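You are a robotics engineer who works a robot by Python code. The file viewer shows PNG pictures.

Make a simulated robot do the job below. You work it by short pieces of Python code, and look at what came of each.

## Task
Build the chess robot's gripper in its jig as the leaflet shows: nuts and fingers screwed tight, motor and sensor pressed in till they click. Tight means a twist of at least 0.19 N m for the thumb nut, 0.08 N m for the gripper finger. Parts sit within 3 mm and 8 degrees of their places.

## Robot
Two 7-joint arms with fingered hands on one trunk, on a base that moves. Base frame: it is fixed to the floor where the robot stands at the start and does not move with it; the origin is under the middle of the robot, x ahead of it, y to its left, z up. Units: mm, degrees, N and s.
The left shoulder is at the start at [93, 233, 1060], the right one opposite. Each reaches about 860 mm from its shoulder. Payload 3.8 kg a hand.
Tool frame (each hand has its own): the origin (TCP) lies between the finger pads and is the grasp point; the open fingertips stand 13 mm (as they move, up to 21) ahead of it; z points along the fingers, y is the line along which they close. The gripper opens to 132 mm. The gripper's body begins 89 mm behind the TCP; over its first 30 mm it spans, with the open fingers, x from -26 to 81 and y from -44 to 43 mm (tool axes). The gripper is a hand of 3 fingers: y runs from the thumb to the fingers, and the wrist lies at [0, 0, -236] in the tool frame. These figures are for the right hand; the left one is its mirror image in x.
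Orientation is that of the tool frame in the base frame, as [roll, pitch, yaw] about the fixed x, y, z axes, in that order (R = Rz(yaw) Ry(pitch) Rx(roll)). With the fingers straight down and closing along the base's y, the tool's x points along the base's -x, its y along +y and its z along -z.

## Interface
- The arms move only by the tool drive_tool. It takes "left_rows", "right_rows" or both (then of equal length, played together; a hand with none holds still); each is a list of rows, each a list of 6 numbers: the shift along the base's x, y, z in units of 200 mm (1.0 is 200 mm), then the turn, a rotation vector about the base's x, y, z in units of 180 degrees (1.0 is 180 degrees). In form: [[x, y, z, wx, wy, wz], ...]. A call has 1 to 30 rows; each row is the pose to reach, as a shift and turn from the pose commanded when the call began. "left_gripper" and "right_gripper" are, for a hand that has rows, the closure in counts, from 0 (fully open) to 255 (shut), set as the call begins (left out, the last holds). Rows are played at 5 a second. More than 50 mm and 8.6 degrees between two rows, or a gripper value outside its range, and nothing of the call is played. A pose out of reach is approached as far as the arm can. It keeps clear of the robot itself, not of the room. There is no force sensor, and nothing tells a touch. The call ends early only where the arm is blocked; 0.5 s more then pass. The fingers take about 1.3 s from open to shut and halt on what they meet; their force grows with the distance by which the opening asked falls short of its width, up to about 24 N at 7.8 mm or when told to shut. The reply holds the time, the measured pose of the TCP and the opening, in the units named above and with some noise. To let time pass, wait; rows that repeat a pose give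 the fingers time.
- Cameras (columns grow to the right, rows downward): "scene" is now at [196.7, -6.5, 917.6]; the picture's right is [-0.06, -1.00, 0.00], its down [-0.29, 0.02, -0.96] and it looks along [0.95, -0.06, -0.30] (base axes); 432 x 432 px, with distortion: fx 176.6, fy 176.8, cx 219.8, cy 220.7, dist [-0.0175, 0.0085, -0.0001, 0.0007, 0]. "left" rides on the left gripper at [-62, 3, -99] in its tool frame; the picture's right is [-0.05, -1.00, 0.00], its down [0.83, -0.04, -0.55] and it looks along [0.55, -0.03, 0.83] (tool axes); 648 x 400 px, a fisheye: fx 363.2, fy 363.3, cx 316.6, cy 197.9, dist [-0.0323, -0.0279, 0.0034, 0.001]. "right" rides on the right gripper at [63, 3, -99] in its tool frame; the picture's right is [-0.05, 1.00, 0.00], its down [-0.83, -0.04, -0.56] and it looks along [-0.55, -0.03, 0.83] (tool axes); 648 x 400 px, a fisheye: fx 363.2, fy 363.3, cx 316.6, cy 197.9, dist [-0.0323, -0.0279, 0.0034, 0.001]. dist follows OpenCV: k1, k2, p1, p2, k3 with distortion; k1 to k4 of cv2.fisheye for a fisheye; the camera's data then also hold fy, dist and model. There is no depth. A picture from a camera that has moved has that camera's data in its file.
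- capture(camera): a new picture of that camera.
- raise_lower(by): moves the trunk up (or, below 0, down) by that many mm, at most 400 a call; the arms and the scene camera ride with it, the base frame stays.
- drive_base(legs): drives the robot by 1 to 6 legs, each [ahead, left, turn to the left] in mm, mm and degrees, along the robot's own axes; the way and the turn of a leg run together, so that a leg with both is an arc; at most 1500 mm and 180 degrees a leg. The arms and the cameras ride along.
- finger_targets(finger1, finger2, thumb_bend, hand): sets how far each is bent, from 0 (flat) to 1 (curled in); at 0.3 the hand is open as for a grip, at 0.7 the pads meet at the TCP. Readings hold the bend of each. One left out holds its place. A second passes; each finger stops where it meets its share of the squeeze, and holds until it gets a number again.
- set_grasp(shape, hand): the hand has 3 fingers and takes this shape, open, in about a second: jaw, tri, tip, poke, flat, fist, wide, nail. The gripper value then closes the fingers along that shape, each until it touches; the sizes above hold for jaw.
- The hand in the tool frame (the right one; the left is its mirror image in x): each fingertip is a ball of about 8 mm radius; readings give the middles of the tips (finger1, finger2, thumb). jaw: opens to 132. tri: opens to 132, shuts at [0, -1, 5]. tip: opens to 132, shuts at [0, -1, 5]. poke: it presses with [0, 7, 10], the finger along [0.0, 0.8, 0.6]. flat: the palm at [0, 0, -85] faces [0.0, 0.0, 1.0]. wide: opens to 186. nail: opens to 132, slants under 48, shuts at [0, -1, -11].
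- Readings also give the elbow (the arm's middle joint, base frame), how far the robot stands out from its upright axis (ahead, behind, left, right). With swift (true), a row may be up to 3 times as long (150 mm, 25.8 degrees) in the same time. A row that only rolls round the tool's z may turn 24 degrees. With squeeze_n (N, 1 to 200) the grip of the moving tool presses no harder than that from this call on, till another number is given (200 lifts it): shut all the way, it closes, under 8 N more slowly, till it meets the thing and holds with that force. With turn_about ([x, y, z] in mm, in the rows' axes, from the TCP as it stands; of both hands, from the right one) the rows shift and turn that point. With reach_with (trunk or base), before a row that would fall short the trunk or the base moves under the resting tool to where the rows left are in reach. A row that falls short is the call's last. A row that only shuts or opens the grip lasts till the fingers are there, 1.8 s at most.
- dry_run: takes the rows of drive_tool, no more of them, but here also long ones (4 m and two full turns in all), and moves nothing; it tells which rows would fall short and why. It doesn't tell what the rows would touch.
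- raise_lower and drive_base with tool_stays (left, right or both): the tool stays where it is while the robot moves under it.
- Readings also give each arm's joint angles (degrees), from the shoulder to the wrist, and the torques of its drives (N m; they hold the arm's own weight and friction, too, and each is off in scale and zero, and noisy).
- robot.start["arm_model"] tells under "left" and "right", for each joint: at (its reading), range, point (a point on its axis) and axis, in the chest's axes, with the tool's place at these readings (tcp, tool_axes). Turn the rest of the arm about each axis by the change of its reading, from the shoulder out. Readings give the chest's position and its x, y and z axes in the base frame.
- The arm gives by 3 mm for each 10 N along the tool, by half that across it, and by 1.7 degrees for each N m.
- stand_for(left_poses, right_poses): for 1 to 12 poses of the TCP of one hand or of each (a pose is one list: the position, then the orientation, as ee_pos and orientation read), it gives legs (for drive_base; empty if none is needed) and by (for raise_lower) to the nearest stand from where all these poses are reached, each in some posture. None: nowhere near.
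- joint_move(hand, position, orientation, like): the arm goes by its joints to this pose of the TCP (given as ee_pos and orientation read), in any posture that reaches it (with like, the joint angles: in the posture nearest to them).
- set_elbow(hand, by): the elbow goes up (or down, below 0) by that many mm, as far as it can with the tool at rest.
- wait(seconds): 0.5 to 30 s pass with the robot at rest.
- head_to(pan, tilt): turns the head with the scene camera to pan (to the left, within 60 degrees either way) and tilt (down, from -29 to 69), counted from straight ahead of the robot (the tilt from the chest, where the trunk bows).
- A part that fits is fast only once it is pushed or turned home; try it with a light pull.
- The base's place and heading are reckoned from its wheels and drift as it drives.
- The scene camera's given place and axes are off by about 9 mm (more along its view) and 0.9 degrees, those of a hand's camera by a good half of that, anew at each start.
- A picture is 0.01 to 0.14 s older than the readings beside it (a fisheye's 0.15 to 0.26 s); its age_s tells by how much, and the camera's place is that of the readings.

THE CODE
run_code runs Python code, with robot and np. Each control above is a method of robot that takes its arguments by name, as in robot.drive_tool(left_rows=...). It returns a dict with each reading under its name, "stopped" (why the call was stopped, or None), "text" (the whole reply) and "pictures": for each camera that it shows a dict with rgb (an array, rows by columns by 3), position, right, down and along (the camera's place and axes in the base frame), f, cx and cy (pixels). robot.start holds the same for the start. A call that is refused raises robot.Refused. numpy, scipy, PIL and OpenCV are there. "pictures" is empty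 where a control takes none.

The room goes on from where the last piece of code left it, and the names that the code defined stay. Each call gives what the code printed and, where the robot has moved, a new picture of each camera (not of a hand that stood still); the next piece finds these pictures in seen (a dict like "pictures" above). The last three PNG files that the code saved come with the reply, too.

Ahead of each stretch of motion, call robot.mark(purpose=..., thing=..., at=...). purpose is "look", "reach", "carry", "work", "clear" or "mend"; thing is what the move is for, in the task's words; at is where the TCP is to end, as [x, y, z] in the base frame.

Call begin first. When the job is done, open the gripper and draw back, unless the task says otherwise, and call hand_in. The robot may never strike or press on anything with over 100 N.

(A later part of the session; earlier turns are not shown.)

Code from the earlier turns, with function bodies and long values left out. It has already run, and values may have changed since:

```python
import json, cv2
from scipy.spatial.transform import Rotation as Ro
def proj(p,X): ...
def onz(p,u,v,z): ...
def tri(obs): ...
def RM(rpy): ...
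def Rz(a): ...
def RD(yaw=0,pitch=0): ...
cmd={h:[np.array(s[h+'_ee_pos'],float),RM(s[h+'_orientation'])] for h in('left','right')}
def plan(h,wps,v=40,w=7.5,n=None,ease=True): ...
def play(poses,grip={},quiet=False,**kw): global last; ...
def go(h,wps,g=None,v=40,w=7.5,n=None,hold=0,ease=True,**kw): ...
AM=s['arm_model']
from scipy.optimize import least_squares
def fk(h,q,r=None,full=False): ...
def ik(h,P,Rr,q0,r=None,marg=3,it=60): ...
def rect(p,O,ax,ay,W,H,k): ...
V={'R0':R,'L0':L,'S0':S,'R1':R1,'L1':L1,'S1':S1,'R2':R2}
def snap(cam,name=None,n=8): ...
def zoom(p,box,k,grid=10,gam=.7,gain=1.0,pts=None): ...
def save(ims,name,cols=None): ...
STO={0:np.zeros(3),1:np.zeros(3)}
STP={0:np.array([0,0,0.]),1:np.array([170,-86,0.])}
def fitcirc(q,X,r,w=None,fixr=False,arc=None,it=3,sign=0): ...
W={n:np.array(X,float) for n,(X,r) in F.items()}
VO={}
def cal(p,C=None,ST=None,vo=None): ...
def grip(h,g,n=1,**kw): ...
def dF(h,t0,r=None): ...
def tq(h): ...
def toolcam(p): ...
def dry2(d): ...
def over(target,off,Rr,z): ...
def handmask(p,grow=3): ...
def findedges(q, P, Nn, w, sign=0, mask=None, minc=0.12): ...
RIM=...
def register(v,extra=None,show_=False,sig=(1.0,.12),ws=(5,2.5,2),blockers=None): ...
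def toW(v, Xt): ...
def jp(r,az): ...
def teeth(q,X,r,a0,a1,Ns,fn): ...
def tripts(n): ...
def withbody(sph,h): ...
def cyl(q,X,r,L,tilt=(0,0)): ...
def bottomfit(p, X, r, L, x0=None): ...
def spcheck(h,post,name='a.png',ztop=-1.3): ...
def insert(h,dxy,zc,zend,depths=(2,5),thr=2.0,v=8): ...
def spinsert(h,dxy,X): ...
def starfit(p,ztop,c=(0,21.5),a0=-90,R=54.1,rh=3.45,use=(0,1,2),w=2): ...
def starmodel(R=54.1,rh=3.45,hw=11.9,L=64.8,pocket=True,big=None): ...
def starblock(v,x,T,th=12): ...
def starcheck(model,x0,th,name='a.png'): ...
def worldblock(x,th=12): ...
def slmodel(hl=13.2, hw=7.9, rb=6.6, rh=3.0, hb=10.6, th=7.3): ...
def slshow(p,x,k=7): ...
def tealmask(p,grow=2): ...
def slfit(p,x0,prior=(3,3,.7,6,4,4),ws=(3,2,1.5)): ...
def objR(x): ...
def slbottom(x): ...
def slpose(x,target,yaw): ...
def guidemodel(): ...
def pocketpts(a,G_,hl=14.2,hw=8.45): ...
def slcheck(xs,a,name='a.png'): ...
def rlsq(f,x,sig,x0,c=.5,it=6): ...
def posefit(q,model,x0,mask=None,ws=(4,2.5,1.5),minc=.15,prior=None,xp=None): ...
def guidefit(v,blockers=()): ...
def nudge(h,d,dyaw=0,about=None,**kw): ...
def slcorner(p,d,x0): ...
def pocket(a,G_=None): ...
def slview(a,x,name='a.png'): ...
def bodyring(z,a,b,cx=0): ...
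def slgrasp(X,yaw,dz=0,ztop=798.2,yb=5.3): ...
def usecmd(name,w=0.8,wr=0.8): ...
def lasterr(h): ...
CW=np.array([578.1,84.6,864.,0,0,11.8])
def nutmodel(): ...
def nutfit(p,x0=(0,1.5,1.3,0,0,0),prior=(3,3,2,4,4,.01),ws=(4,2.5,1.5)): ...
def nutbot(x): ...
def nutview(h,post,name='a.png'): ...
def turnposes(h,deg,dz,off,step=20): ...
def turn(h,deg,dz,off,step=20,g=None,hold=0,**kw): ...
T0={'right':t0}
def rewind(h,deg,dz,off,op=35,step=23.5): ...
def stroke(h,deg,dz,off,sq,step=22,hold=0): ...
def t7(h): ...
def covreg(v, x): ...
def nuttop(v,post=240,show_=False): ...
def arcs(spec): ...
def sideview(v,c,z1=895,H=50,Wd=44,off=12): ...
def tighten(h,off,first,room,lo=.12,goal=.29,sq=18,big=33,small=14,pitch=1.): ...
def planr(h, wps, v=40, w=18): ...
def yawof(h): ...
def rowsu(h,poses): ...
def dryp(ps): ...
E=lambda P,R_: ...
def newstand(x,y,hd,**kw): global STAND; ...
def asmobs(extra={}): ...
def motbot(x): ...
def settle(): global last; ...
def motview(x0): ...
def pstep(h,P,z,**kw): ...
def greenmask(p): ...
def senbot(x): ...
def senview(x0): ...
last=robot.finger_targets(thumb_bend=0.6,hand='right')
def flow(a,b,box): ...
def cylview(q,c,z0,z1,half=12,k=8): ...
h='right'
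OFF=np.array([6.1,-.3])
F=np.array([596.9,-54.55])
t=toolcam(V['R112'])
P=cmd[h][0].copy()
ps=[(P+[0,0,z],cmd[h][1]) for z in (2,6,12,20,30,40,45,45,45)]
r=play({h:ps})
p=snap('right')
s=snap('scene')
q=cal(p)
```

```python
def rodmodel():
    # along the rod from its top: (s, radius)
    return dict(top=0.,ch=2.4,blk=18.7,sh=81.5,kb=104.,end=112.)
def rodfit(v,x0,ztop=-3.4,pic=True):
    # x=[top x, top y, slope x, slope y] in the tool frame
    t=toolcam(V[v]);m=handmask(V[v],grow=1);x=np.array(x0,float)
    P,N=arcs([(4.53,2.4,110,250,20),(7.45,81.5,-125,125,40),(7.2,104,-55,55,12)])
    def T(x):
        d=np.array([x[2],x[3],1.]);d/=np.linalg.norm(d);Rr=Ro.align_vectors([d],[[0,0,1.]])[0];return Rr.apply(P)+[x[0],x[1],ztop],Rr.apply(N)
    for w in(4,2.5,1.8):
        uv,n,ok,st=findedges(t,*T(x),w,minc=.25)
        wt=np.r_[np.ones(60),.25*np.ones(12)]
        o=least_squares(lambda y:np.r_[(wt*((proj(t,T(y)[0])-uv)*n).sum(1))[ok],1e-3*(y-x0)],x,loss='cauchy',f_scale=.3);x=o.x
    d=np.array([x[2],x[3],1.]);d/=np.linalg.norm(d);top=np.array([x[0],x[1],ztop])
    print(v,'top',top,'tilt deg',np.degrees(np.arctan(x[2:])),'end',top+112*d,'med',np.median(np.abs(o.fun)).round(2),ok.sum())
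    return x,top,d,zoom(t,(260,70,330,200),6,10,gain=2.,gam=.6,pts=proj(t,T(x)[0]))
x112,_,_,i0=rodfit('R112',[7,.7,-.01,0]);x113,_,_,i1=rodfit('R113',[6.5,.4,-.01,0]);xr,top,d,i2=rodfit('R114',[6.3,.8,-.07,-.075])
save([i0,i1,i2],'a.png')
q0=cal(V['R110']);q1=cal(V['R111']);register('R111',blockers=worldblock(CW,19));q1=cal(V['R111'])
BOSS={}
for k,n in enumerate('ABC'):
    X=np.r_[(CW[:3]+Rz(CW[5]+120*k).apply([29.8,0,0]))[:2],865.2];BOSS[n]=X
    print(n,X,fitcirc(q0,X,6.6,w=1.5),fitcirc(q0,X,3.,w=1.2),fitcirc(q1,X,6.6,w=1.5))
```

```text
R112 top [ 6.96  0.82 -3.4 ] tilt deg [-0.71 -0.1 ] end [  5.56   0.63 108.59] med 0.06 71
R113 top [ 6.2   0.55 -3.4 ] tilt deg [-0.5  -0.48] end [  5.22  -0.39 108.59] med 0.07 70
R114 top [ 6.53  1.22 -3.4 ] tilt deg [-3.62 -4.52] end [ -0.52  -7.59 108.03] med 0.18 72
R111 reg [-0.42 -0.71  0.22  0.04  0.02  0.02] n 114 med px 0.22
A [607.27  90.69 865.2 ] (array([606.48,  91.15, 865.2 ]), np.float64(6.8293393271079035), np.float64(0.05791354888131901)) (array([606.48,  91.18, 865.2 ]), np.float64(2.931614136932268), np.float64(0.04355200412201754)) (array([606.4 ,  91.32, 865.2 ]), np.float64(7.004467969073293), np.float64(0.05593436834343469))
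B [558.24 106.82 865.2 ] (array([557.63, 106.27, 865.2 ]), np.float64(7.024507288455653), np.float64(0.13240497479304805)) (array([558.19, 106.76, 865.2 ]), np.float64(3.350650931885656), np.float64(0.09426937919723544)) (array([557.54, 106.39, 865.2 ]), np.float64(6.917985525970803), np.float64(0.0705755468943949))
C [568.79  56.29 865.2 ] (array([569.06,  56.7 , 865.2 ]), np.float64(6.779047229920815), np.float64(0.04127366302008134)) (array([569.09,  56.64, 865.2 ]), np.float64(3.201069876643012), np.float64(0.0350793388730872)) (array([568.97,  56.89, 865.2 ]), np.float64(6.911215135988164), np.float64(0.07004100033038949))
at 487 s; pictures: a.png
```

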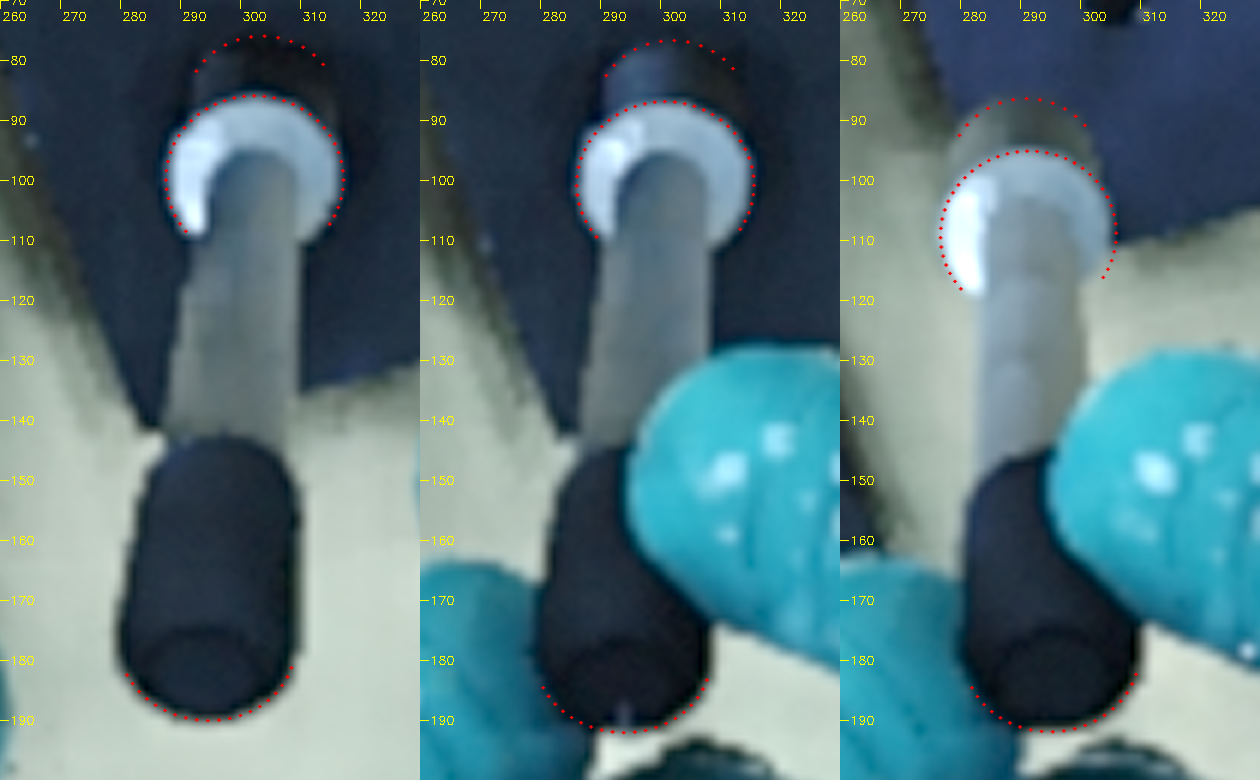

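```python
BOSS={'A':np.array([606.45,91.2,865.2]),'B':np.array([557.6,106.35,865.2]),'C':np.array([569.05,56.75,865.2])}
def rodpose(E,yaw,top,d,L=112):
    Rt=Ro.align_vectors([[0,0,1.]],[d])[0];Rr=RD(yaw)*Rt
    return np.array(E,float)-Rr.apply(top+L*d),Rr
B=BOSS['B'];yaw=196
P0,R0=cmd[h];E0=P0+R0.apply(top+112*d);print(E0)
w1=rodpose([F[0]-2,F[1]+12,888],183,top,d);w2=rodpose([572,45,898],190,top,d);w3=rodpose([B[0],B[1]-2,891],yaw,top,d);w4=rodpose([B[0],B[1],873.2],yaw,top,d)
ps=plan(h,[w1,w2,w3,w4],v=24);ps+=[ps[-1]]*2
Es=np.array([p+r_.apply(top+112*d) for p,r_ in ps]);print(np.round(Es,0))
ok=dryp({h:ps});qq=np.array(last['right_joint angles'])
for p_,r_ in ps: qq,e_,el=ik(h,p_,r_,qq)
print(qq,e_)
if ok:
    robot.mark(purpose='carry',thing='gripper finger',at=w4[0].tolist())
    r=play({h:ps});print(r['right_fingertips'])
    p=snap('right');usecmd(p['name']);s=snap('scene');T0[h]=tq(h)
    xr,top,d,i2=rodfit(p['name'],xr)
    save([zoom(cal(p),(200,0,420,200),4,10,gain=1.5,gam=.6),sideview(s['name'],B,905,55,44,0)],'a.png')
```

```text
[590.54 -47.03 834.57]
[[591. -48. 844.]
 [593. -47. 871.]
 [595. -43. 887.]
 [592. -29. 892.]
 [585.  -6. 895.]
 [578.  22. 897.]
 [571.  47. 898.]
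 [564.  75. 897.]
 [559.  99. 893.]
 [558. 106. 882.]
 [558. 106. 873.]
 [558. 106. 873.]
 [558. 106. 873.]]
every row is in reach
[ 130.22   35.89  -60.25  102.75  105.73 -109.86 -158.7 ] 0.12448642255509051
t 489.2 stopped None
  right [552.3, 106.6, 982.9] [175.4, -3.9, 16.1] open 0.0 q [135.1, 38.0, -65.9, 102.6, 108.9, -105.3, -160.3] err [1.01 1.09 1.59]
[[11.4, 1.4, 3.8], [-11.8, 1.8, 3.9], [0.2, -6.6, 1.7]]
R115 tcp [551.18 106.49 980.77] err [-0.11  0.99 -0.54] rot err [-0.01 -0.27 -0.08] tips [[11.4, 1.4, 3.8], [-11.8, 1.8, 3.9], [0.2, -6.6, 1.7]] 0.0
S54
R115 top [ 6.96  1.72 -3.4 ] tilt deg [-3.82 -5.97] end [ -0.46  -9.91 107.75] med 0.19 58
S54 reg [ 1.02 -1.78 -1.18  1.36  0.48 -0.01] n 151 med px 0.36
at 489 s; pictures: scene, right, a.png
```

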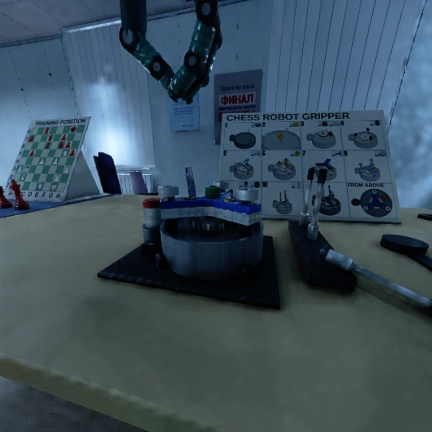

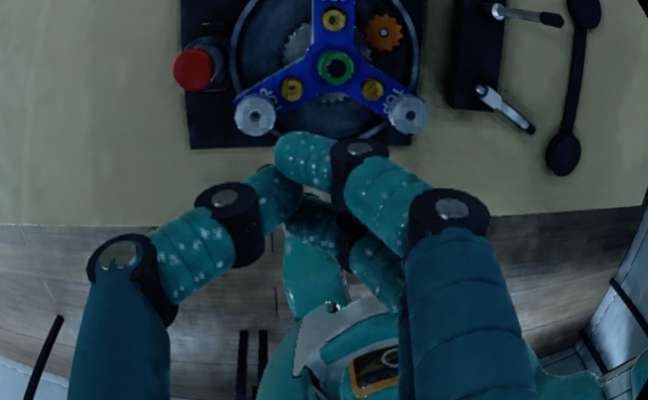

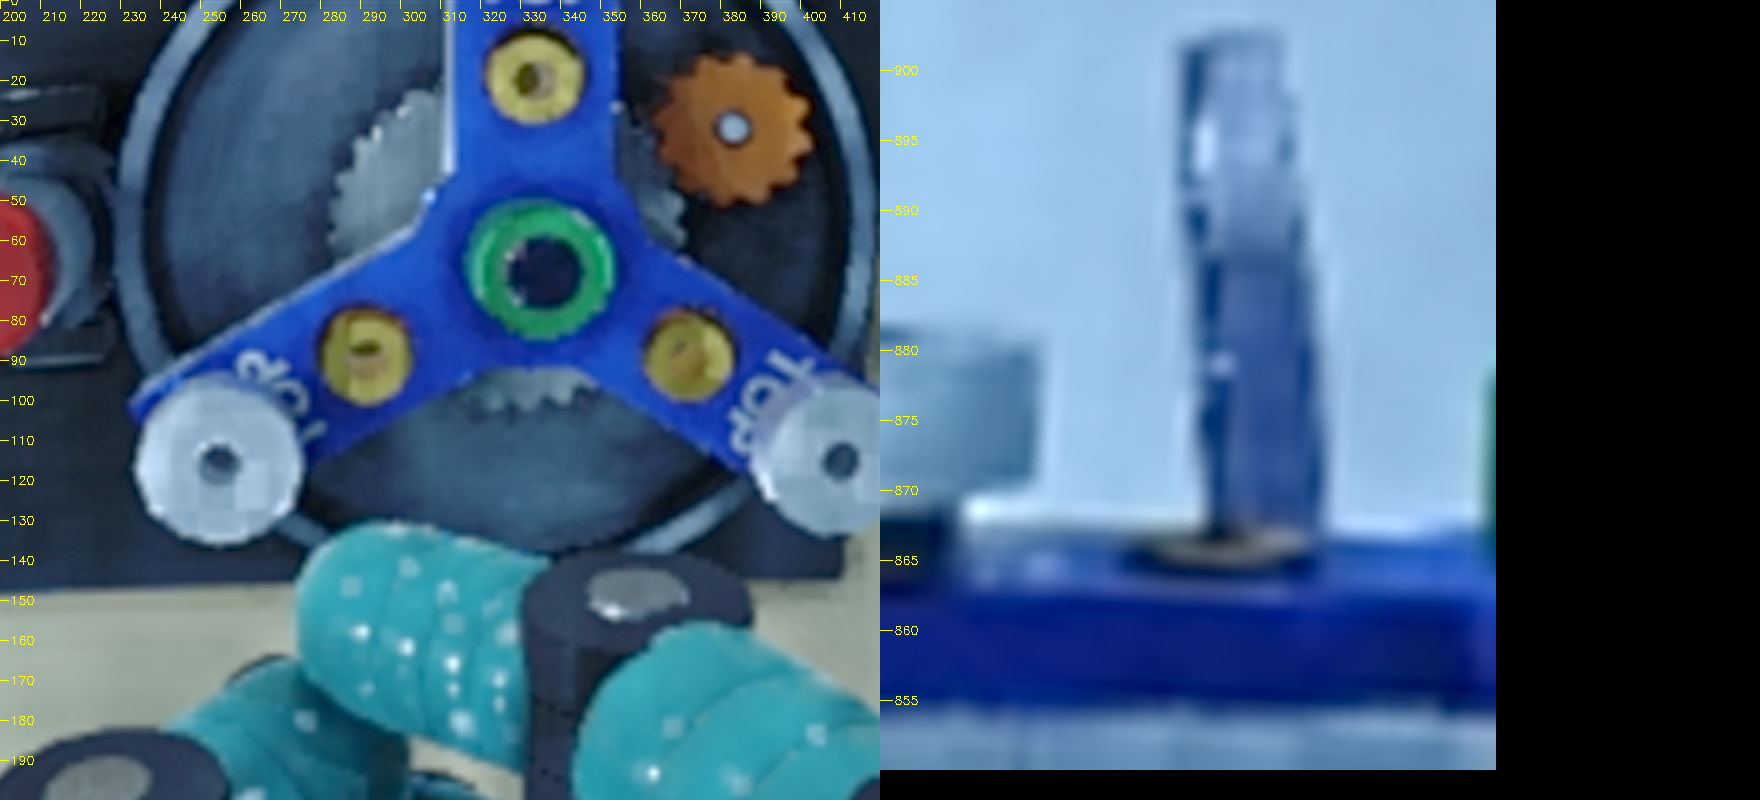

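```python
p=snap('right');usecmd(p['name']);s=snap('scene');l=snap('left')
save([zoom(cal(p),(400,0,648,240),4,20,gain=1.5,gam=.6),zoom(cal(s),(272,150,432,350),5,20,gain=1.8,gam=.6)],'a.png')
save([zoom(cal(p),(0,0,648,400),2,0,gain=1.3)],'b.png')
print(last['text'])
```

```text
R116 tcp [551.18 106.49 980.77] err [-0.11  0.99 -0.54] rot err [-0.01 -0.27 -0.08] tips [[11.4, 1.4, 3.8], [-11.8, 1.8, 3.9], [0.2, -6.6, 1.7]] 0.0
S55
L44 tcp [454.48 428.66 935.44] err [-1.08  0.5   0.44] rot err [-0.13  0.09  0.  ] tips [[-11.8, 30.4, 5.9], [12.3, 29.6, 4.9], [-0.2, -31.2, 4.4]] 43.0
time_s: 489.2
left_ee_pos: [454.8, 430.1, 935.5]
left_orientation: [179.9, 0.0, -52.4]
left_opening: 43.0
left_shape: jaw
left_bend: [0.57, 0.56, 0.57]
left_fingertips: [[-11.8, 30.4, 5.9], [12.3, 29.6, 4.9], [-0.2, -31.2, 4.4]]
left_joint angles: [122.9, 97.8, -77.8, 109.1, -72.0, 95.6, 49.5]
left_joint torques: [8.81, 1.86, 6.23, -1.49, -0.07, 0.13, -0.17]
left_elbow: [159.2, 462.9, 1133.7]
right_ee_pos: [552.3, 106.6, 982.9]
right_orientation: [175.4, -3.9, 16.1]
right_opening: 0.0
right_shape: tri
right_bend: [0.73, 0.73, 0.71]
right_fingertips: [[11.4, 1.4, 3.8], [-11.8, 1.8, 3.9], [0.2, -6.6, 1.7]]
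right_joint angles: [135.1, 38.0, -65.9, 102.6, 108.9, -105.3, -160.3]
right_joint torques: [16.53, 3.22, 7.12, -1.86, -0.08, 0.02, 0.07]
right_elbow: [680.0, -128.6, 1155.9]
right joints allow a turn about the tool's z of: [350.0, -10.0]
trunk travel left (down, up): [-340.0, 142.0]
robot x, y, heading: [208.2, -97.3, 28.3]
stands out: [536.0, 280.0, 592.0, 315.0]
chest position: [253.2, -76.1, 1038.8]
chest axes: [[0.7641, 0.4082, -0.4995], [-0.4712, 0.882, 0.0], [0.4406, 0.2354, 0.8663]]
head pan, tilt: [-3.5, 17.2]
at 489 s; pictures: a.png, b.png
```

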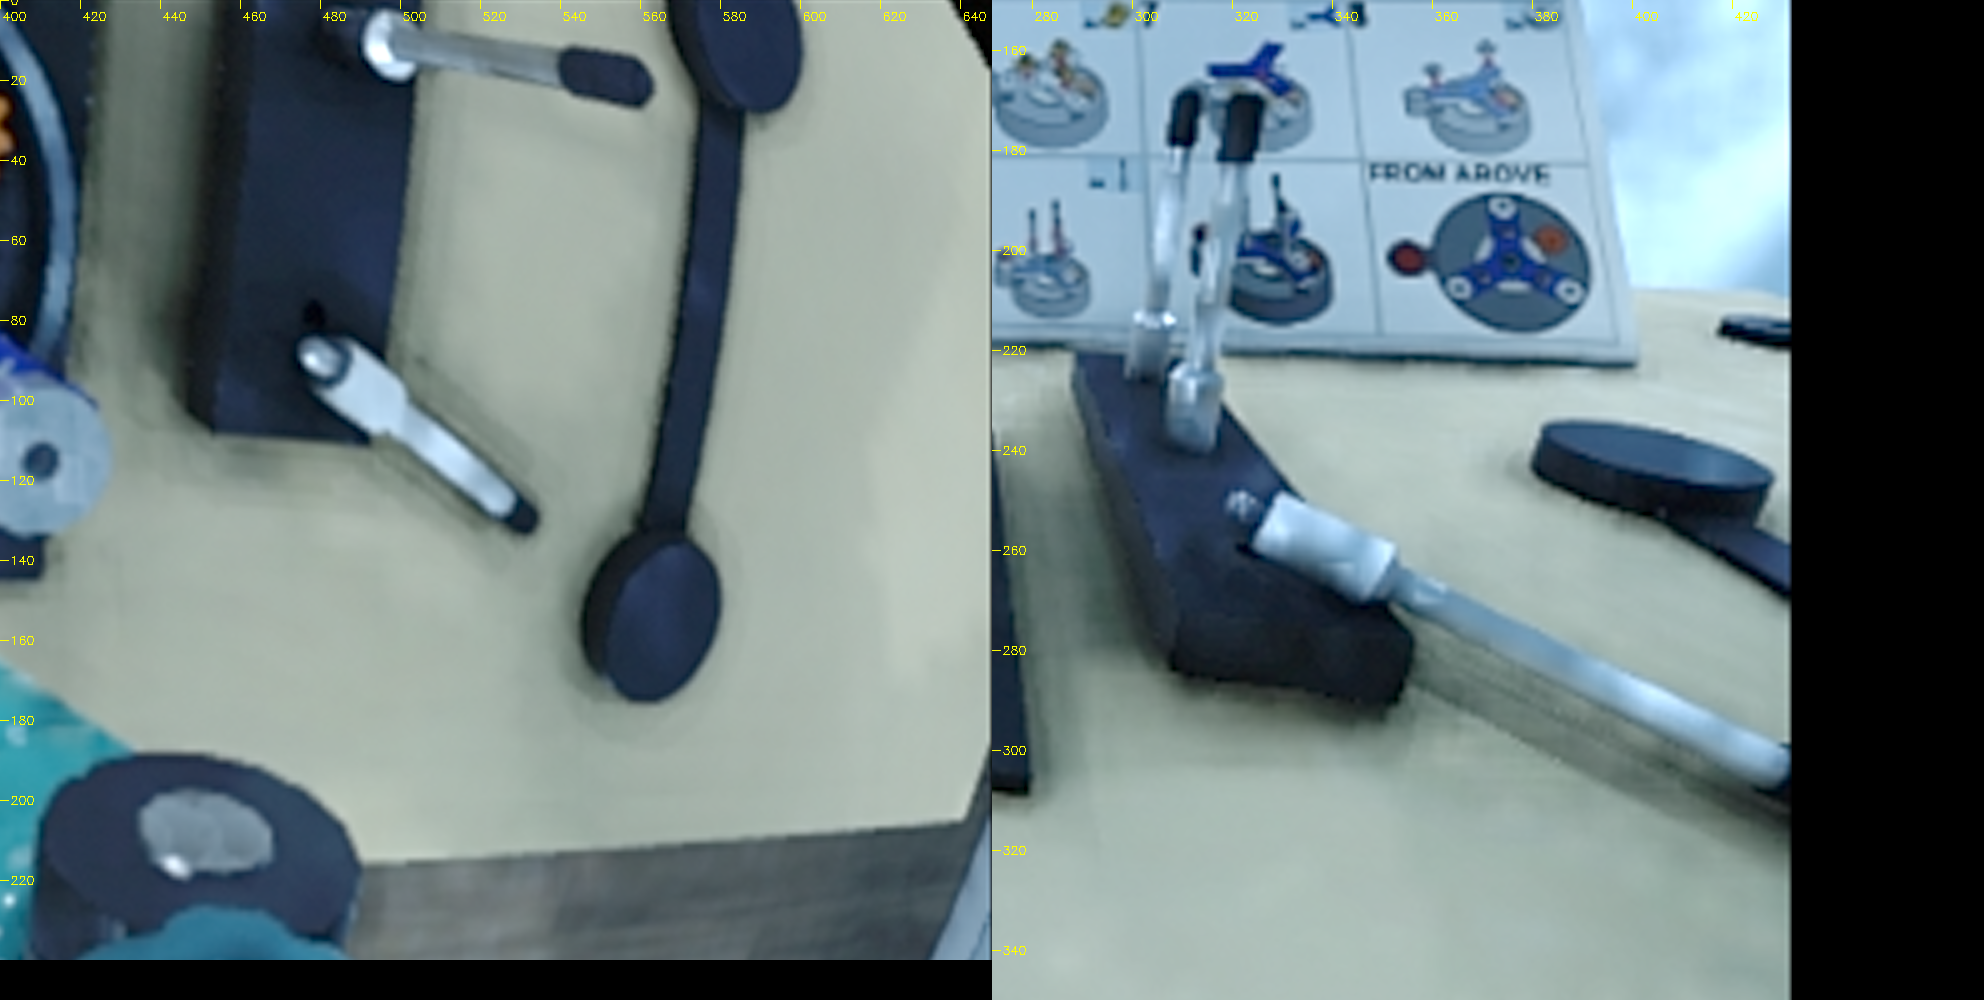

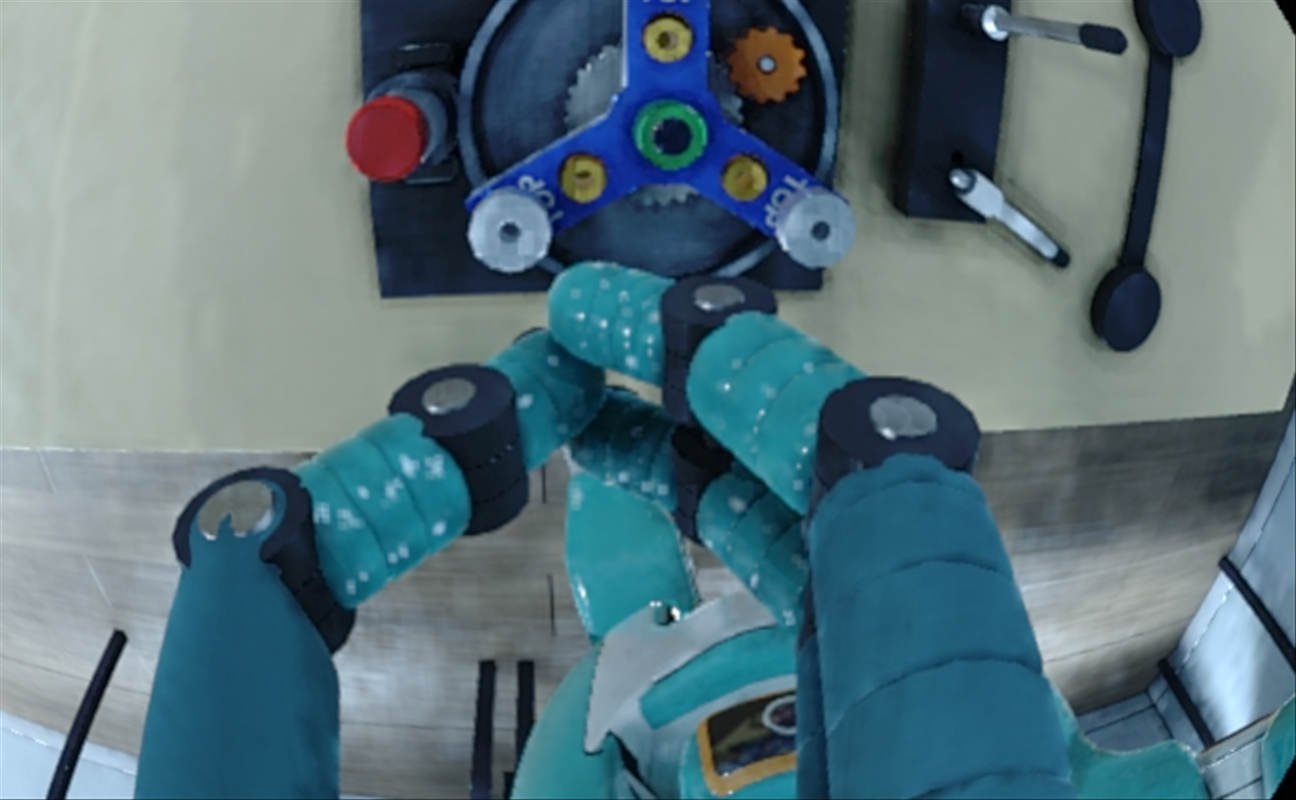

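```python
for k,v in V.items():
    rd=v.get('rd',{})
    if rd.get('right_shape')=='nail' or rd.get('left_shape')=='nail':
        print(k,rd.get('time_s'),rd.get('right_shape'),rd.get('right_opening'),rd.get('right_ee_pos'),rd.get('right_orientation'),rd.get('right_fingertips'),'|',rd.get('left_shape'),rd.get('left_opening'),rd.get('left_ee_pos'))
register('R116',blockers=worldblock(CW,19))
VO['S55']=VO['S53'].copy();register('S55',sig=(3,.1),ws=(3,2,1.5))
q=cal(V['R116']);qs=cal(V['S55'])
print('stud',tri([(q,478.5,88.5),(qs,320.5,250.5)]),'shoulder',tri([(q,498,103),(qs,350,265)]),'blackstart',tri([(q,526,125.5),(qs,431,304)]))
print(onz(q,533,131,787))
print(RIM, W.get('washer'))
```

```text
R3 9.6 nail 53.9 [774.5, -335.0, 900.2] [179.9, 0.1, 165.2] [[11.7, 34.8, -6.8], [-11.5, 35.3, -6.6], [-0.2, -36.3, -7.1]] | jaw 131.9 [618.1, 121.7, 1049.2]
S2 9.6 nail 53.9 [774.5, -335.0, 900.2] [179.9, 0.1, 165.2] [[11.7, 34.8, -6.8], [-11.5, 35.3, -6.6], [-0.2, -36.3, -7.1]] | jaw 131.9 [618.1, 121.7, 1049.2]
R7 22.4 nail 33.4 [786.0, -341.8, 802.1] [179.9, -0.1, -145.1] [[11.8, 24.6, -10.6], [-10.9, 24.4, -10.6], [0.7, -24.6, -12.5]] | jaw 131.9 [618.1, 121.6, 1049.3]
S5 22.4 nail 33.4 [786.0, -341.8, 802.1] [179.9, -0.1, -145.1] [[11.8, 24.6, -10.6], [-10.9, 24.4, -10.6], [0.7, -24.6, -12.5]] | jaw 131.9 [618.1, 121.6, 1049.3]
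R8 27.2 nail 34.2 [785.1, -344.2, 776.8] [179.9, 0.0, -145.2] [[11.8, 25.8, -10.5], [-12.7, 25.5, -10.4], [-0.1, -25.7, -12.1]] | jaw 131.9 [617.9, 121.8, 1049.3]
S6 27.2 nail 34.2 [785.1, -344.2, 776.8] [179.9, 0.0, -145.2] [[11.8, 25.8, -10.5], [-12.7, 25.5, -10.4], [-0.1, -25.7, -12.1]] | jaw 131.9 [617.9, 121.8, 1049.3]
R9 28.8 nail 15.1 [784.9, -344.3, 776.9] [179.9, 0.0, -145.2] [[13.4, 13.9, -11.1], [-11.9, 13.5, -11.5], [0.2, -18.0, -13.6]] | jaw 131.9 [618.0, 121.6, 1049.4]
R10 30.2 nail 14.6 [784.5, -343.9, 808.6] [179.9, -0.1, -145.2] [[13.4, 13.9, -11.1], [-11.9, 13.5, -11.5], [0.4, -17.4, -11.7]] | jaw 131.9 [618.2, 121.6, 1049.3]
S7 30.2 nail 14.6 [784.5, -343.9, 808.6] [179.9, -0.1, -145.2] [[13.4, 13.9, -11.1], [-11.9, 13.5, -11.5], [0.4, -17.4, -11.7]] | jaw 131.9 [618.2, 121.6, 1049.3]
R11 34.0 nail 14.5 [577.7, 86.1, 895.0] [179.7, 0.1, -103.0] [[11.9, 13.1, -11.3], [-11.9, 13.5, -11.5], [0.4, -17.4, -11.7]] | jaw 48.2 [563.9, 281.4, 925.5]
L3 34.0 nail 14.5 [577.7, 86.1, 895.0] [179.7, 0.1, -103.0] [[11.9, 13.1, -11.3], [-11.9, 13.5, -11.5], [0.4, -17.4, -11.7]] | jaw 48.2 [563.9, 281.4, 925.5]
S8 34.0 nail 14.5 [577.7, 86.1, 895.0] [179.7, 0.1, -103.0] [[11.9, 13.1, -11.3], [-11.9, 13.5, -11.5], [0.4, -17.4, -11.7]] | jaw 48.2 [563.9, 281.4, 925.5]
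R12 34.9 nail 14.5 [578.1, 82.5, 865.7] [179.7, 0.1, -103.1] [[11.9, 13.1, -11.3], [-11.9, 13.5, -11.5], [0.4, -17.4, -11.7]] | jaw 48.2 [563.8, 281.4, 925.5]
R13 36.4 nail 14.0 [578.6, 84.4, 843.6] [179.7, 0.1, -103.0] [[11.9, 13.1, -11.3], [-11.9, 13.5, -11.5], [-0.3, -19.2, -12.1]] | jaw 48.2 [563.8, 281.4, 925.5]
L4 36.4 nail 14.0 [578.6, 84.4, 843.6] [179.7, 0.1, -103.0] [[11.9, 13.1, -11.3], [-11.9, 13.5, -11.5], [-0.3, -19.2, -12.1]] | jaw 48.2 [563.8, 281.4, 925.5]
S9 36.4 nail 14.0 [578.6, 84.4, 843.6] [179.7, 0.1, -103.0] [[11.9, 13.1, -11.3], [-11.9, 13.5, -11.5], [-0.3, -19.2, -12.1]] | jaw 48.2 [563.8, 281.4, 925.5]
R14 38.0 nail 14.0 [578.0, 85.3, 836.9] [179.7, 0.1, -103.0] [[11.9, 13.1, -11.3], [-11.9, 13.5, -11.5], [-0.3, -19.2, -12.1]] | jaw 48.2 [563.8, 281.4, 925.5]
R15 40.2 nail 14.1 [577.9, 84.6, 819.8] [179.7, 0.1, -103.0] [[11.9, 13.1, -11.3], [-11.9, 13.5, -11.5], [-0.2, -17.6, -11.3]] | jaw 48.2 [563.8, 281.4, 925.5]
R16 42.9 nail 25.7 [578.8, 84.1, 888.9] [179.9, -0.1, -103.1] [[12.5, 21.2, -11.8], [-11.3, 21.1, -10.6], [0.2, -23.7, -11.8]] | jaw 48.2 [563.8, 281.4, 925.5]
L5 46.6 nail 25.7 [779.0, -399.6, 870.6] [179.8, -0.2, -150.1] [[12.5, 21.2, -11.8], [-11.3, 21.1, -10.6], [0.2, -23.7, -11.8]] | jaw 40.3 [565.4, 279.2, 799.2]
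R17 46.6 nail 25.7 [779.0, -399.6, 870.6] [179.8, -0.2, -150.1] [[12.5, 21.2, -11.8], [-11.3, 21.1, -10.6], [0.2, -23.7, -11.8]] | jaw 40.3 [565.4, 279.2, 799.2]
L6 48.2 nail 25.7 [778.9, -399.3, 870.8] [179.9, -0.1, -150.0] [[12.5, 21.2, -11.8], [-11.3, 21.1, -10.6], [0.2, -23.7, -11.8]] | jaw 17.8 [565.4, 279.2, 799.2]
L7 51.1 nail 25.7 [778.9, -399.2, 870.9] [179.9, -0.1, -150.0] [[12.5, 21.2, -11.8], [-11.3, 21.1, -10.6], [0.2, -23.7, -11.8]] | jaw 17.2 [608.3, 51.1, 868.1]
S10 51.1 nail 25.7 [778.9, -399.2, 870.9] [179.9, -0.1, -150.0] [[12.5, 21.2, -11.8], [-11.3, 21.1, -10.6], [0.2, -23.7, -11.8]] | jaw 17.2 [608.3, 51.1, 868.1]
L8 53.0 nail 25.7 [778.9, -399.2, 870.8] [179.9, -0.1, -150.0] [[12.5, 21.2, -11.8], [-11.3, 21.1, -10.6], [0.2, -23.7, -11.8]] | jaw 17.2 [609.5, 53.2, 856.6]
L9 53.7 nail 25.7 [778.9, -399.2, 870.8] [179.9, -0.1, -150.0] [[12.5, 21.2, -11.8], [-11.3, 21.1, -10.6], [0.2, -23.7, -11.8]] | jaw 17.2 [608.5, 51.8, 845.7]
L10 61.1 nail 25.7 [778.9, -399.3, 870.8] [179.9, -0.1, -150.0] [[12.5, 21.2, -11.8], [-11.3, 21.1, -10.6], [0.2, -23.7, -11.8]] | nail 71.8 [677.6, 264.4, 812.4]
S11 61.1 nail 25.7 [778.9, -399.3, 870.8] [179.9, -0.1, -150.0] [[12.5, 21.2, -11.8], [-11.3, 21.1, -10.6], [0.2, -23.7, -11.8]] | nail 71.8 [677.6, 264.4, 812.4]
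L11 66.0 nail 25.7 [778.8, -399.3, 870.9] [179.9, -0.1, -150.0] [[12.5, 21.2, -11.8], [-11.3, 21.1, -10.6], [0.2, -23.7, -11.8]] | jaw 71.8 [681.0, 264.3, 794.1]
L12 67.8 nail 25.7 [778.7, -399.3, 870.9] [179.9, -0.1, -150.0] [[12.5, 21.2, -11.8], [-11.3, 21.1, -10.6], [0.2, -23.7, -11.8]] | jaw 50.8 [681.0, 264.1, 794.2]
L13 68.8 nail 25.7 [778.9, -399.3, 870.9] [179.9, -0.1, -150.0] [[12.5, 21.2, -11.8], [-11.3, 21.1, -10.6], [0.2, -23.7, -11.8]] | jaw 50.8 [680.6, 264.7, 816.1]
L14 71.4 nail 25.7 [778.9, -399.3, 870.8] [179.9, -0.1, -150.0] [[12.5, 21.2, -11.8], [-11.3, 21.1, -10.6], [0.2, -23.7, -11.8]] | jaw 50.7 [580.5, 83.5, 880.4]
L15 72.7 nail 25.7 [778.9, -399.3, 870.8] [179.9, -0.1, -150.0] [[12.5, 21.2, -11.8], [-11.3, 21.1, -10.6], [0.2, -23.7, -11.8]] | jaw 50.7 [579.8, 84.1, 860.3]
L16 74.3 nail 25.7 [778.9, -399.2, 870.8] [179.9, -0.1, -150.0] [[12.5, 21.2, -11.8], [-11.3, 21.1, -10.6], [0.2, -23.7, -11.8]] | jaw 50.7 [580.0, 85.0, 851.2]
L17 77.5 nail 25.7 [778.9, -399.3, 870.8] [179.9, -0.1, -150.0] [[12.5, 21.2, -11.8], [-11.3, 21.1, -10.6], [0.2, -23.7, -11.8]] | jaw 64.5 [580.1, 83.5, 906.7]
R116 reg [-0.67 -0.19  2.17 -0.02  0.04 -0.  ] n 86 med px 0.25
S55 reg [-0.84 -0.66  0.93  0.01  0.4  -0.  ] n 144 med px 0.24
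stud (array([588.  , -49.25, 812.39]), [0.1, 0.1]) shoulder (array([581.4 , -78.18, 805.33]), [0.9, 0.9]) blackstart (array([ 568.86, -136.62,  788.78]), [0.4, 0.4])
[ 565.97 -150.24  787.  ]
[578.17  84.66 829.76  63.79  68.28] [ 784.33 -341.05  788.11]
at 489 s; pictures: none, as the robot has not moved
```

```python
def toolview(camv,hand,rd,half=36,k=9,x=0,zc=-5):
    q=cal(V[camv]);P=np.array(rd[hand+'_ee_pos'])+np.r_[STO[V[camv]['stand']][:2],0];Rr=RM(rd[hand+'_orientation'])
    im=rect(q,P+Rr.apply([x,-half,zc-25]),Rr.apply([0,1,0]),Rr.apply([0,0,1]),2*half,50,k)
    im=np.ascontiguousarray((255*np.clip(1.8*im/255.,0,1)**.6).astype(np.uint8))
    for y in range(-30,31,10): cv2.line(im,(int((y+half)*k),0),(int((y+half)*k),10),(255,255,0),1)
    for z in range(-30,21,5): cv2.line(im,(0,int((z-zc+25)*k)),(10,int((z-zc+25)*k)),(255,255,0),1);cv2.putText(im,str(z),(12,int((z-zc+25)*k)+4),0,.4,(255,255,0),1)
    print(camv,Rr.inv().apply(q['position']-P));return im
ims=[toolview(v,'right',V[v]['rd']) for v in('S8','S7','S5','L3')]
save(ims,'a.png',2)
save([zoom(cal(V['R11']),(200,100,440,280),4,20,gain=1.6,gam=.6),zoom(cal(V['R16']),(200,100,440,280),4,20,gain=1.6,gam=.6)],'b.png')
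```

```text
S8 [187.08 186.48 -19.61]
S7 [ 188.33  483.62 -106.18]
S5 [ 189.92  483.1  -112.68]
L3 [-242.6    74.47 -120.39]
at 489 s; pictures: a.png, b.png
```

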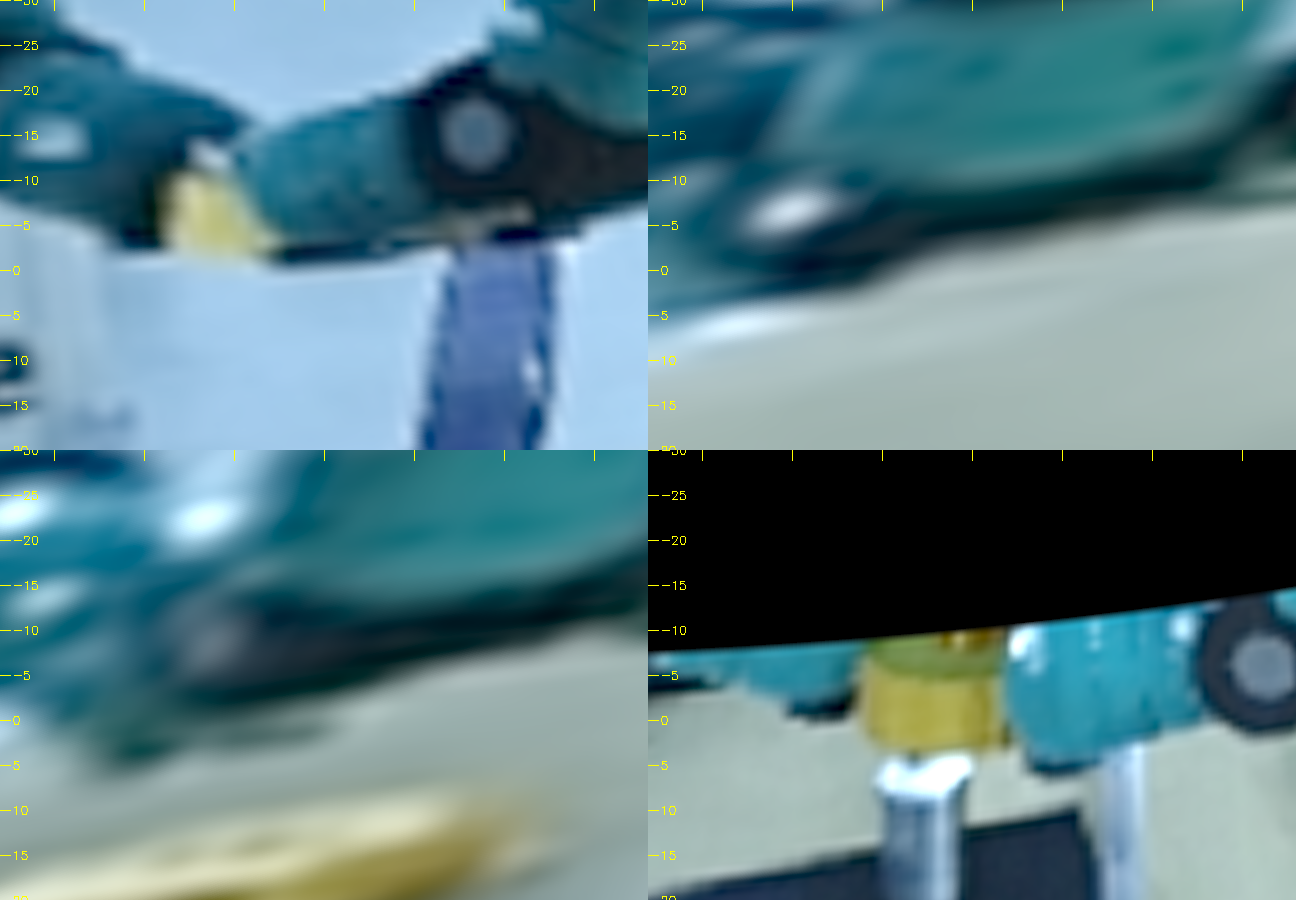

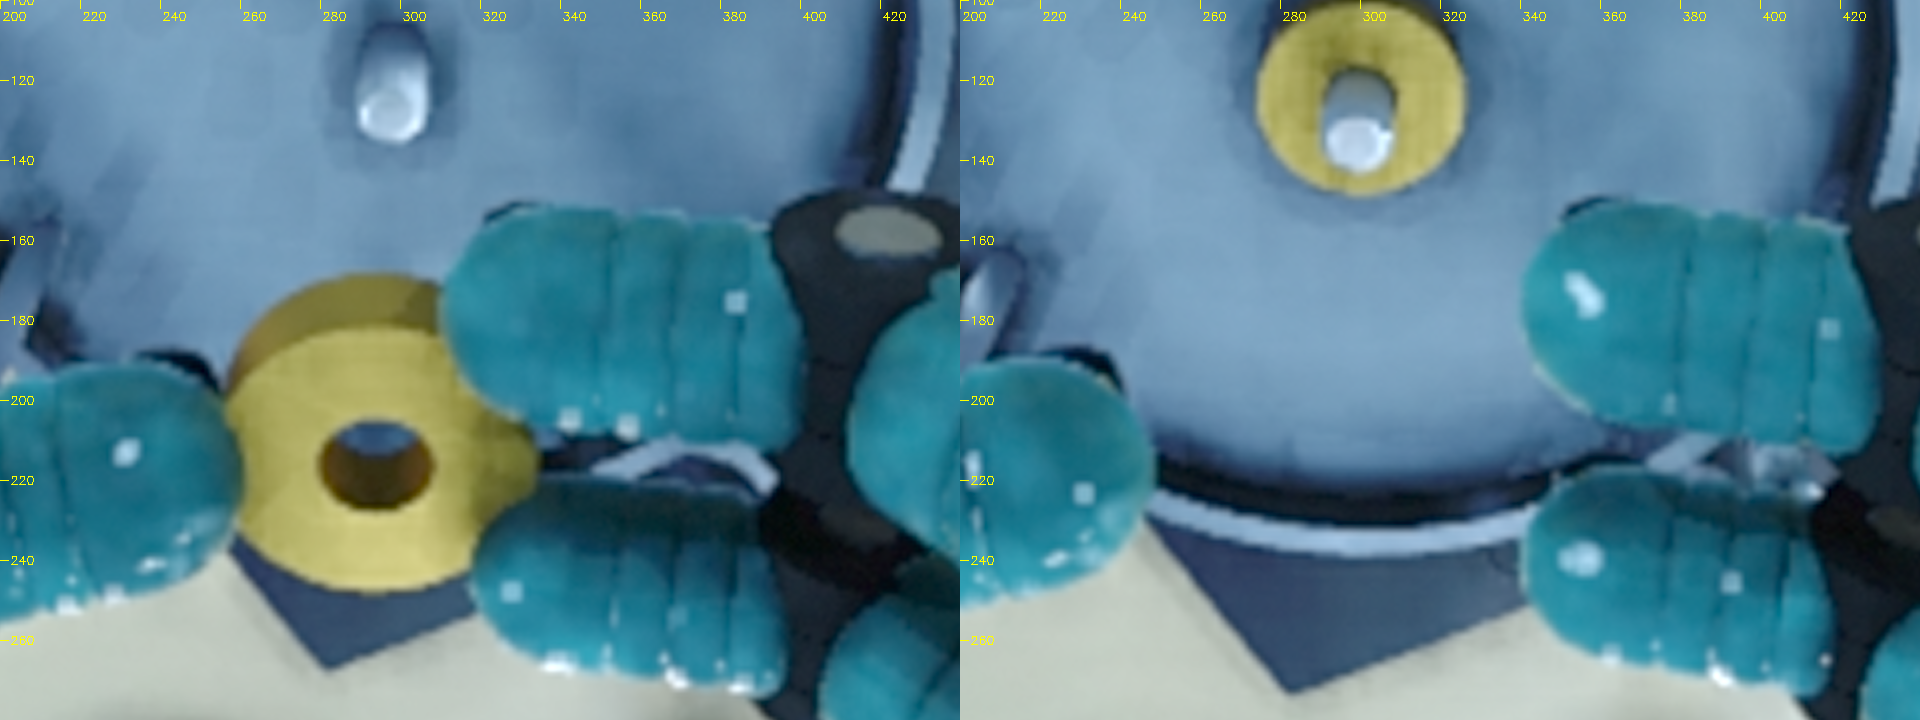

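```python
for hh in('left','right'):
    print(hh,{k:(np.round(np.array(v,float),2).tolist()) for k,v in AM[hh].items()})
print(STP)
for k in ['S1','S2','S8','S20','S30','S39']:
    if k in V and 'rd' in V[k]: print(k,{a:V[k]['rd'].get(a) for a in('chest position','chest axes','trunk travel left (down, up)','robot x, y, heading')})
print({a:robot.start.get(a) for a in('chest position','chest axes','trunk travel left (down, up)')})
for hh in('left','right'): print(np.round(fk(hh,last[hh+'_joint angles'],None,True)[2],0))
```

```text
left {'at': [129.7, 56.01, -59.46, 93.48, -70.47, 112.21, -17.16], 'range': [[-66.0, 170.0], [-23.0, 147.0], [-147.0, 147.0], [2.0, 144.0], [-164.0, 164.0], [-115.0, 115.0], [-172.0, 172.0]], 'point': [[20.0, 173.9, 0.0], [35.7, 233.0, 31.9], [93.7, 276.7, 95.8], [231.6, 353.3, 259.9], [254.7, 280.9, 324.4], [265.7, 101.9, 418.3], [292.4, 101.9, 370.2]], 'axis': [[0.0, -0.96, -0.3], [-0.64, -0.23, 0.74], [-0.6, -0.45, -0.66], [0.8, -0.24, -0.56], [-0.05, 0.88, -0.46], [0.84, 0.3, 0.46], [-0.49, 0.0, 0.87]], 'slides': [0.0, 0.0, 0.0, 0.0, 0.0, 0.0, 0.0], 'tcp': [380.7, 101.8, 211.8], 'tool_axes': [[-0.87, 0.0, -0.49], [0.0, 1.0, -0.0], [0.49, -0.0, -0.87]], 'ax': [[0.0, -0.96, -0.3], [-0.64, -0.23, 0.74], [-0.6, -0.45, -0.66], [0.8, -0.24, -0.56], [-0.05, 0.88, -0.46], [0.83, 0.29, 0.46], [-0.49, 0.0, 0.87]], 'pt': [[20.0, 173.9, 0.0], [35.7, 233.0, 31.9], [93.7, 276.7, 95.8], [231.6, 353.3, 259.9], [254.7, 280.9, 324.4], [265.7, 101.9, 418.3], [292.4, 101.9, 370.2]]}
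right {'at': [16.71, 127.87, 46.24, 115.86, 134.52, -96.95, -37.19], 'range': [[-66.0, 170.0], [-23.0, 147.0], [-147.0, 147.0], [2.0, 144.0], [-164.0, 164.0], [-115.0, 115.0], [-172.0, 172.0]], 'point': [[20.0, -173.9, 0.0], [25.9, -242.7, 0.8], [16.0, -319.4, 58.8], [7.0, -484.0, 215.8], [54.7, -423.5, 279.1], [148.9, -263.5, 359.7], [175.6, -263.5, 311.6]], 'axis': [[0.0, -0.96, 0.3], [-0.96, -0.08, -0.27], [-0.1, -0.79, 0.6], [-0.88, 0.36, 0.32], [0.47, 0.79, 0.4], [0.7, -0.6, 0.39], [0.49, 0.0, -0.87]], 'slides': [0.0, 0.0, 0.0, 0.0, 0.0, 0.0, 0.0], 'tcp': [263.8, -263.4, 153.1], 'tool_axes': [[-0.87, 0.0, -0.49], [0.0, 1.0, 0.0], [0.49, 0.0, -0.87]], 'ax': [[0.0, -0.96, 0.3], [-0.96, -0.08, -0.27], [-0.1, -0.79, 0.6], [-0.88, 0.36, 0.32], [0.47, 0.79, 0.4], [0.7, -0.6, 0.39], [0.49, 0.0, -0.87]], 'pt': [[20.0, -173.9, 0.0], [25.9, -242.7, 0.8], [16.0, -319.4, 58.8], [7.0, -484.0, 215.8], [54.7, -423.5, 279.1], [148.9, -263.5, 359.7], [175.6, -263.5, 311.6]]}
{0: array([0., 0., 0.]), 1: array([170., -86.,   0.]), 2: array([ 258., -160.,    0.]), 3: array([170.4, -86.5,   0. ]), 4: array([103.13, -75.27,   0.  ]), 5: array([208.6, -99.4,   0. ]), 6: array([208.6, -99.4,   0. ])}
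S2 {'chest position': [215.9, -74.9, 1051.4], 'chest axes': [[0.8537, 0.1955, -0.4828], [-0.2232, 0.9748, -0.0001], [0.4706, 0.1078, 0.8757]], 'trunk travel left (down, up)': [-350.0, 132.0], 'robot x, y, heading': [170.4, -86.5, 13.0]}
S8 {'chest position': [216.3, -74.4, 1048.8], 'chest axes': [[0.8515, 0.195, -0.4868], [-0.2232, 0.9748, 0.0], [0.4745, 0.1087, 0.8735]], 'trunk travel left (down, up)': [-350.0, 132.0], 'robot x, y, heading': [170.4, -86.5, 13.0]}
S20 {'chest position': [292.1, -125.8, 1046.8], 'chest axes': [[0.6401, 0.5927, -0.4888], [-0.6797, 0.7335, -0.0007], [0.3581, 0.3327, 0.8724]], 'trunk travel left (down, up)': [-348.0, 134.0], 'robot x, y, heading': [258.9, -159.6, 43.0]}
S30 {'chest position': [153.8, -63.1, 1037.4], 'chest axes': [[0.8455, 0.188, -0.4997], [-0.217, 0.9762, 0.0], [0.4878, 0.1084, 0.8662]], 'trunk travel left (down, up)': [-340.0, 141.0], 'robot x, y, heading': [106.0, -74.6, 12.5]}
S39 {'chest position': [252.7, -74.9, 1038.7], 'chest axes': [[0.7649, 0.4086, -0.4979], [-0.4712, 0.882, -0.0001], [0.4392, 0.2347, 0.8672]], 'trunk travel left (down, up)': [-340.0, 142.0], 'robot x, y, heading': [208.2, -97.3, 28.3]}
{'chest position': [46.4, 0.1, 1049.0], 'chest axes': [[0.874, 0.0, -0.4859], [0.0, 1.0, 0.0], [0.4859, 0.0, 0.874]], 'trunk travel left (down, up)': [-350.0, 132.0]}
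[[ 187.   85. 1029.]
 [ 185.  152. 1046.]
 [ 169.  244. 1071.]
 [ 162.  463. 1135.]
 [ 259.  471. 1153.]
 [ 456.  429. 1173.]
 [ 456.  429. 1118.]]
[[ 350. -221. 1029.]
 [ 404. -259. 1050.]
 [ 491. -229. 1080.]
 [ 681. -131. 1157.]
 [ 649.  -41. 1184.]
 [ 532.  121. 1217.]
 [ 536.  117. 1163.]]
at 489 s; pictures: none, as the robot has not moved
```

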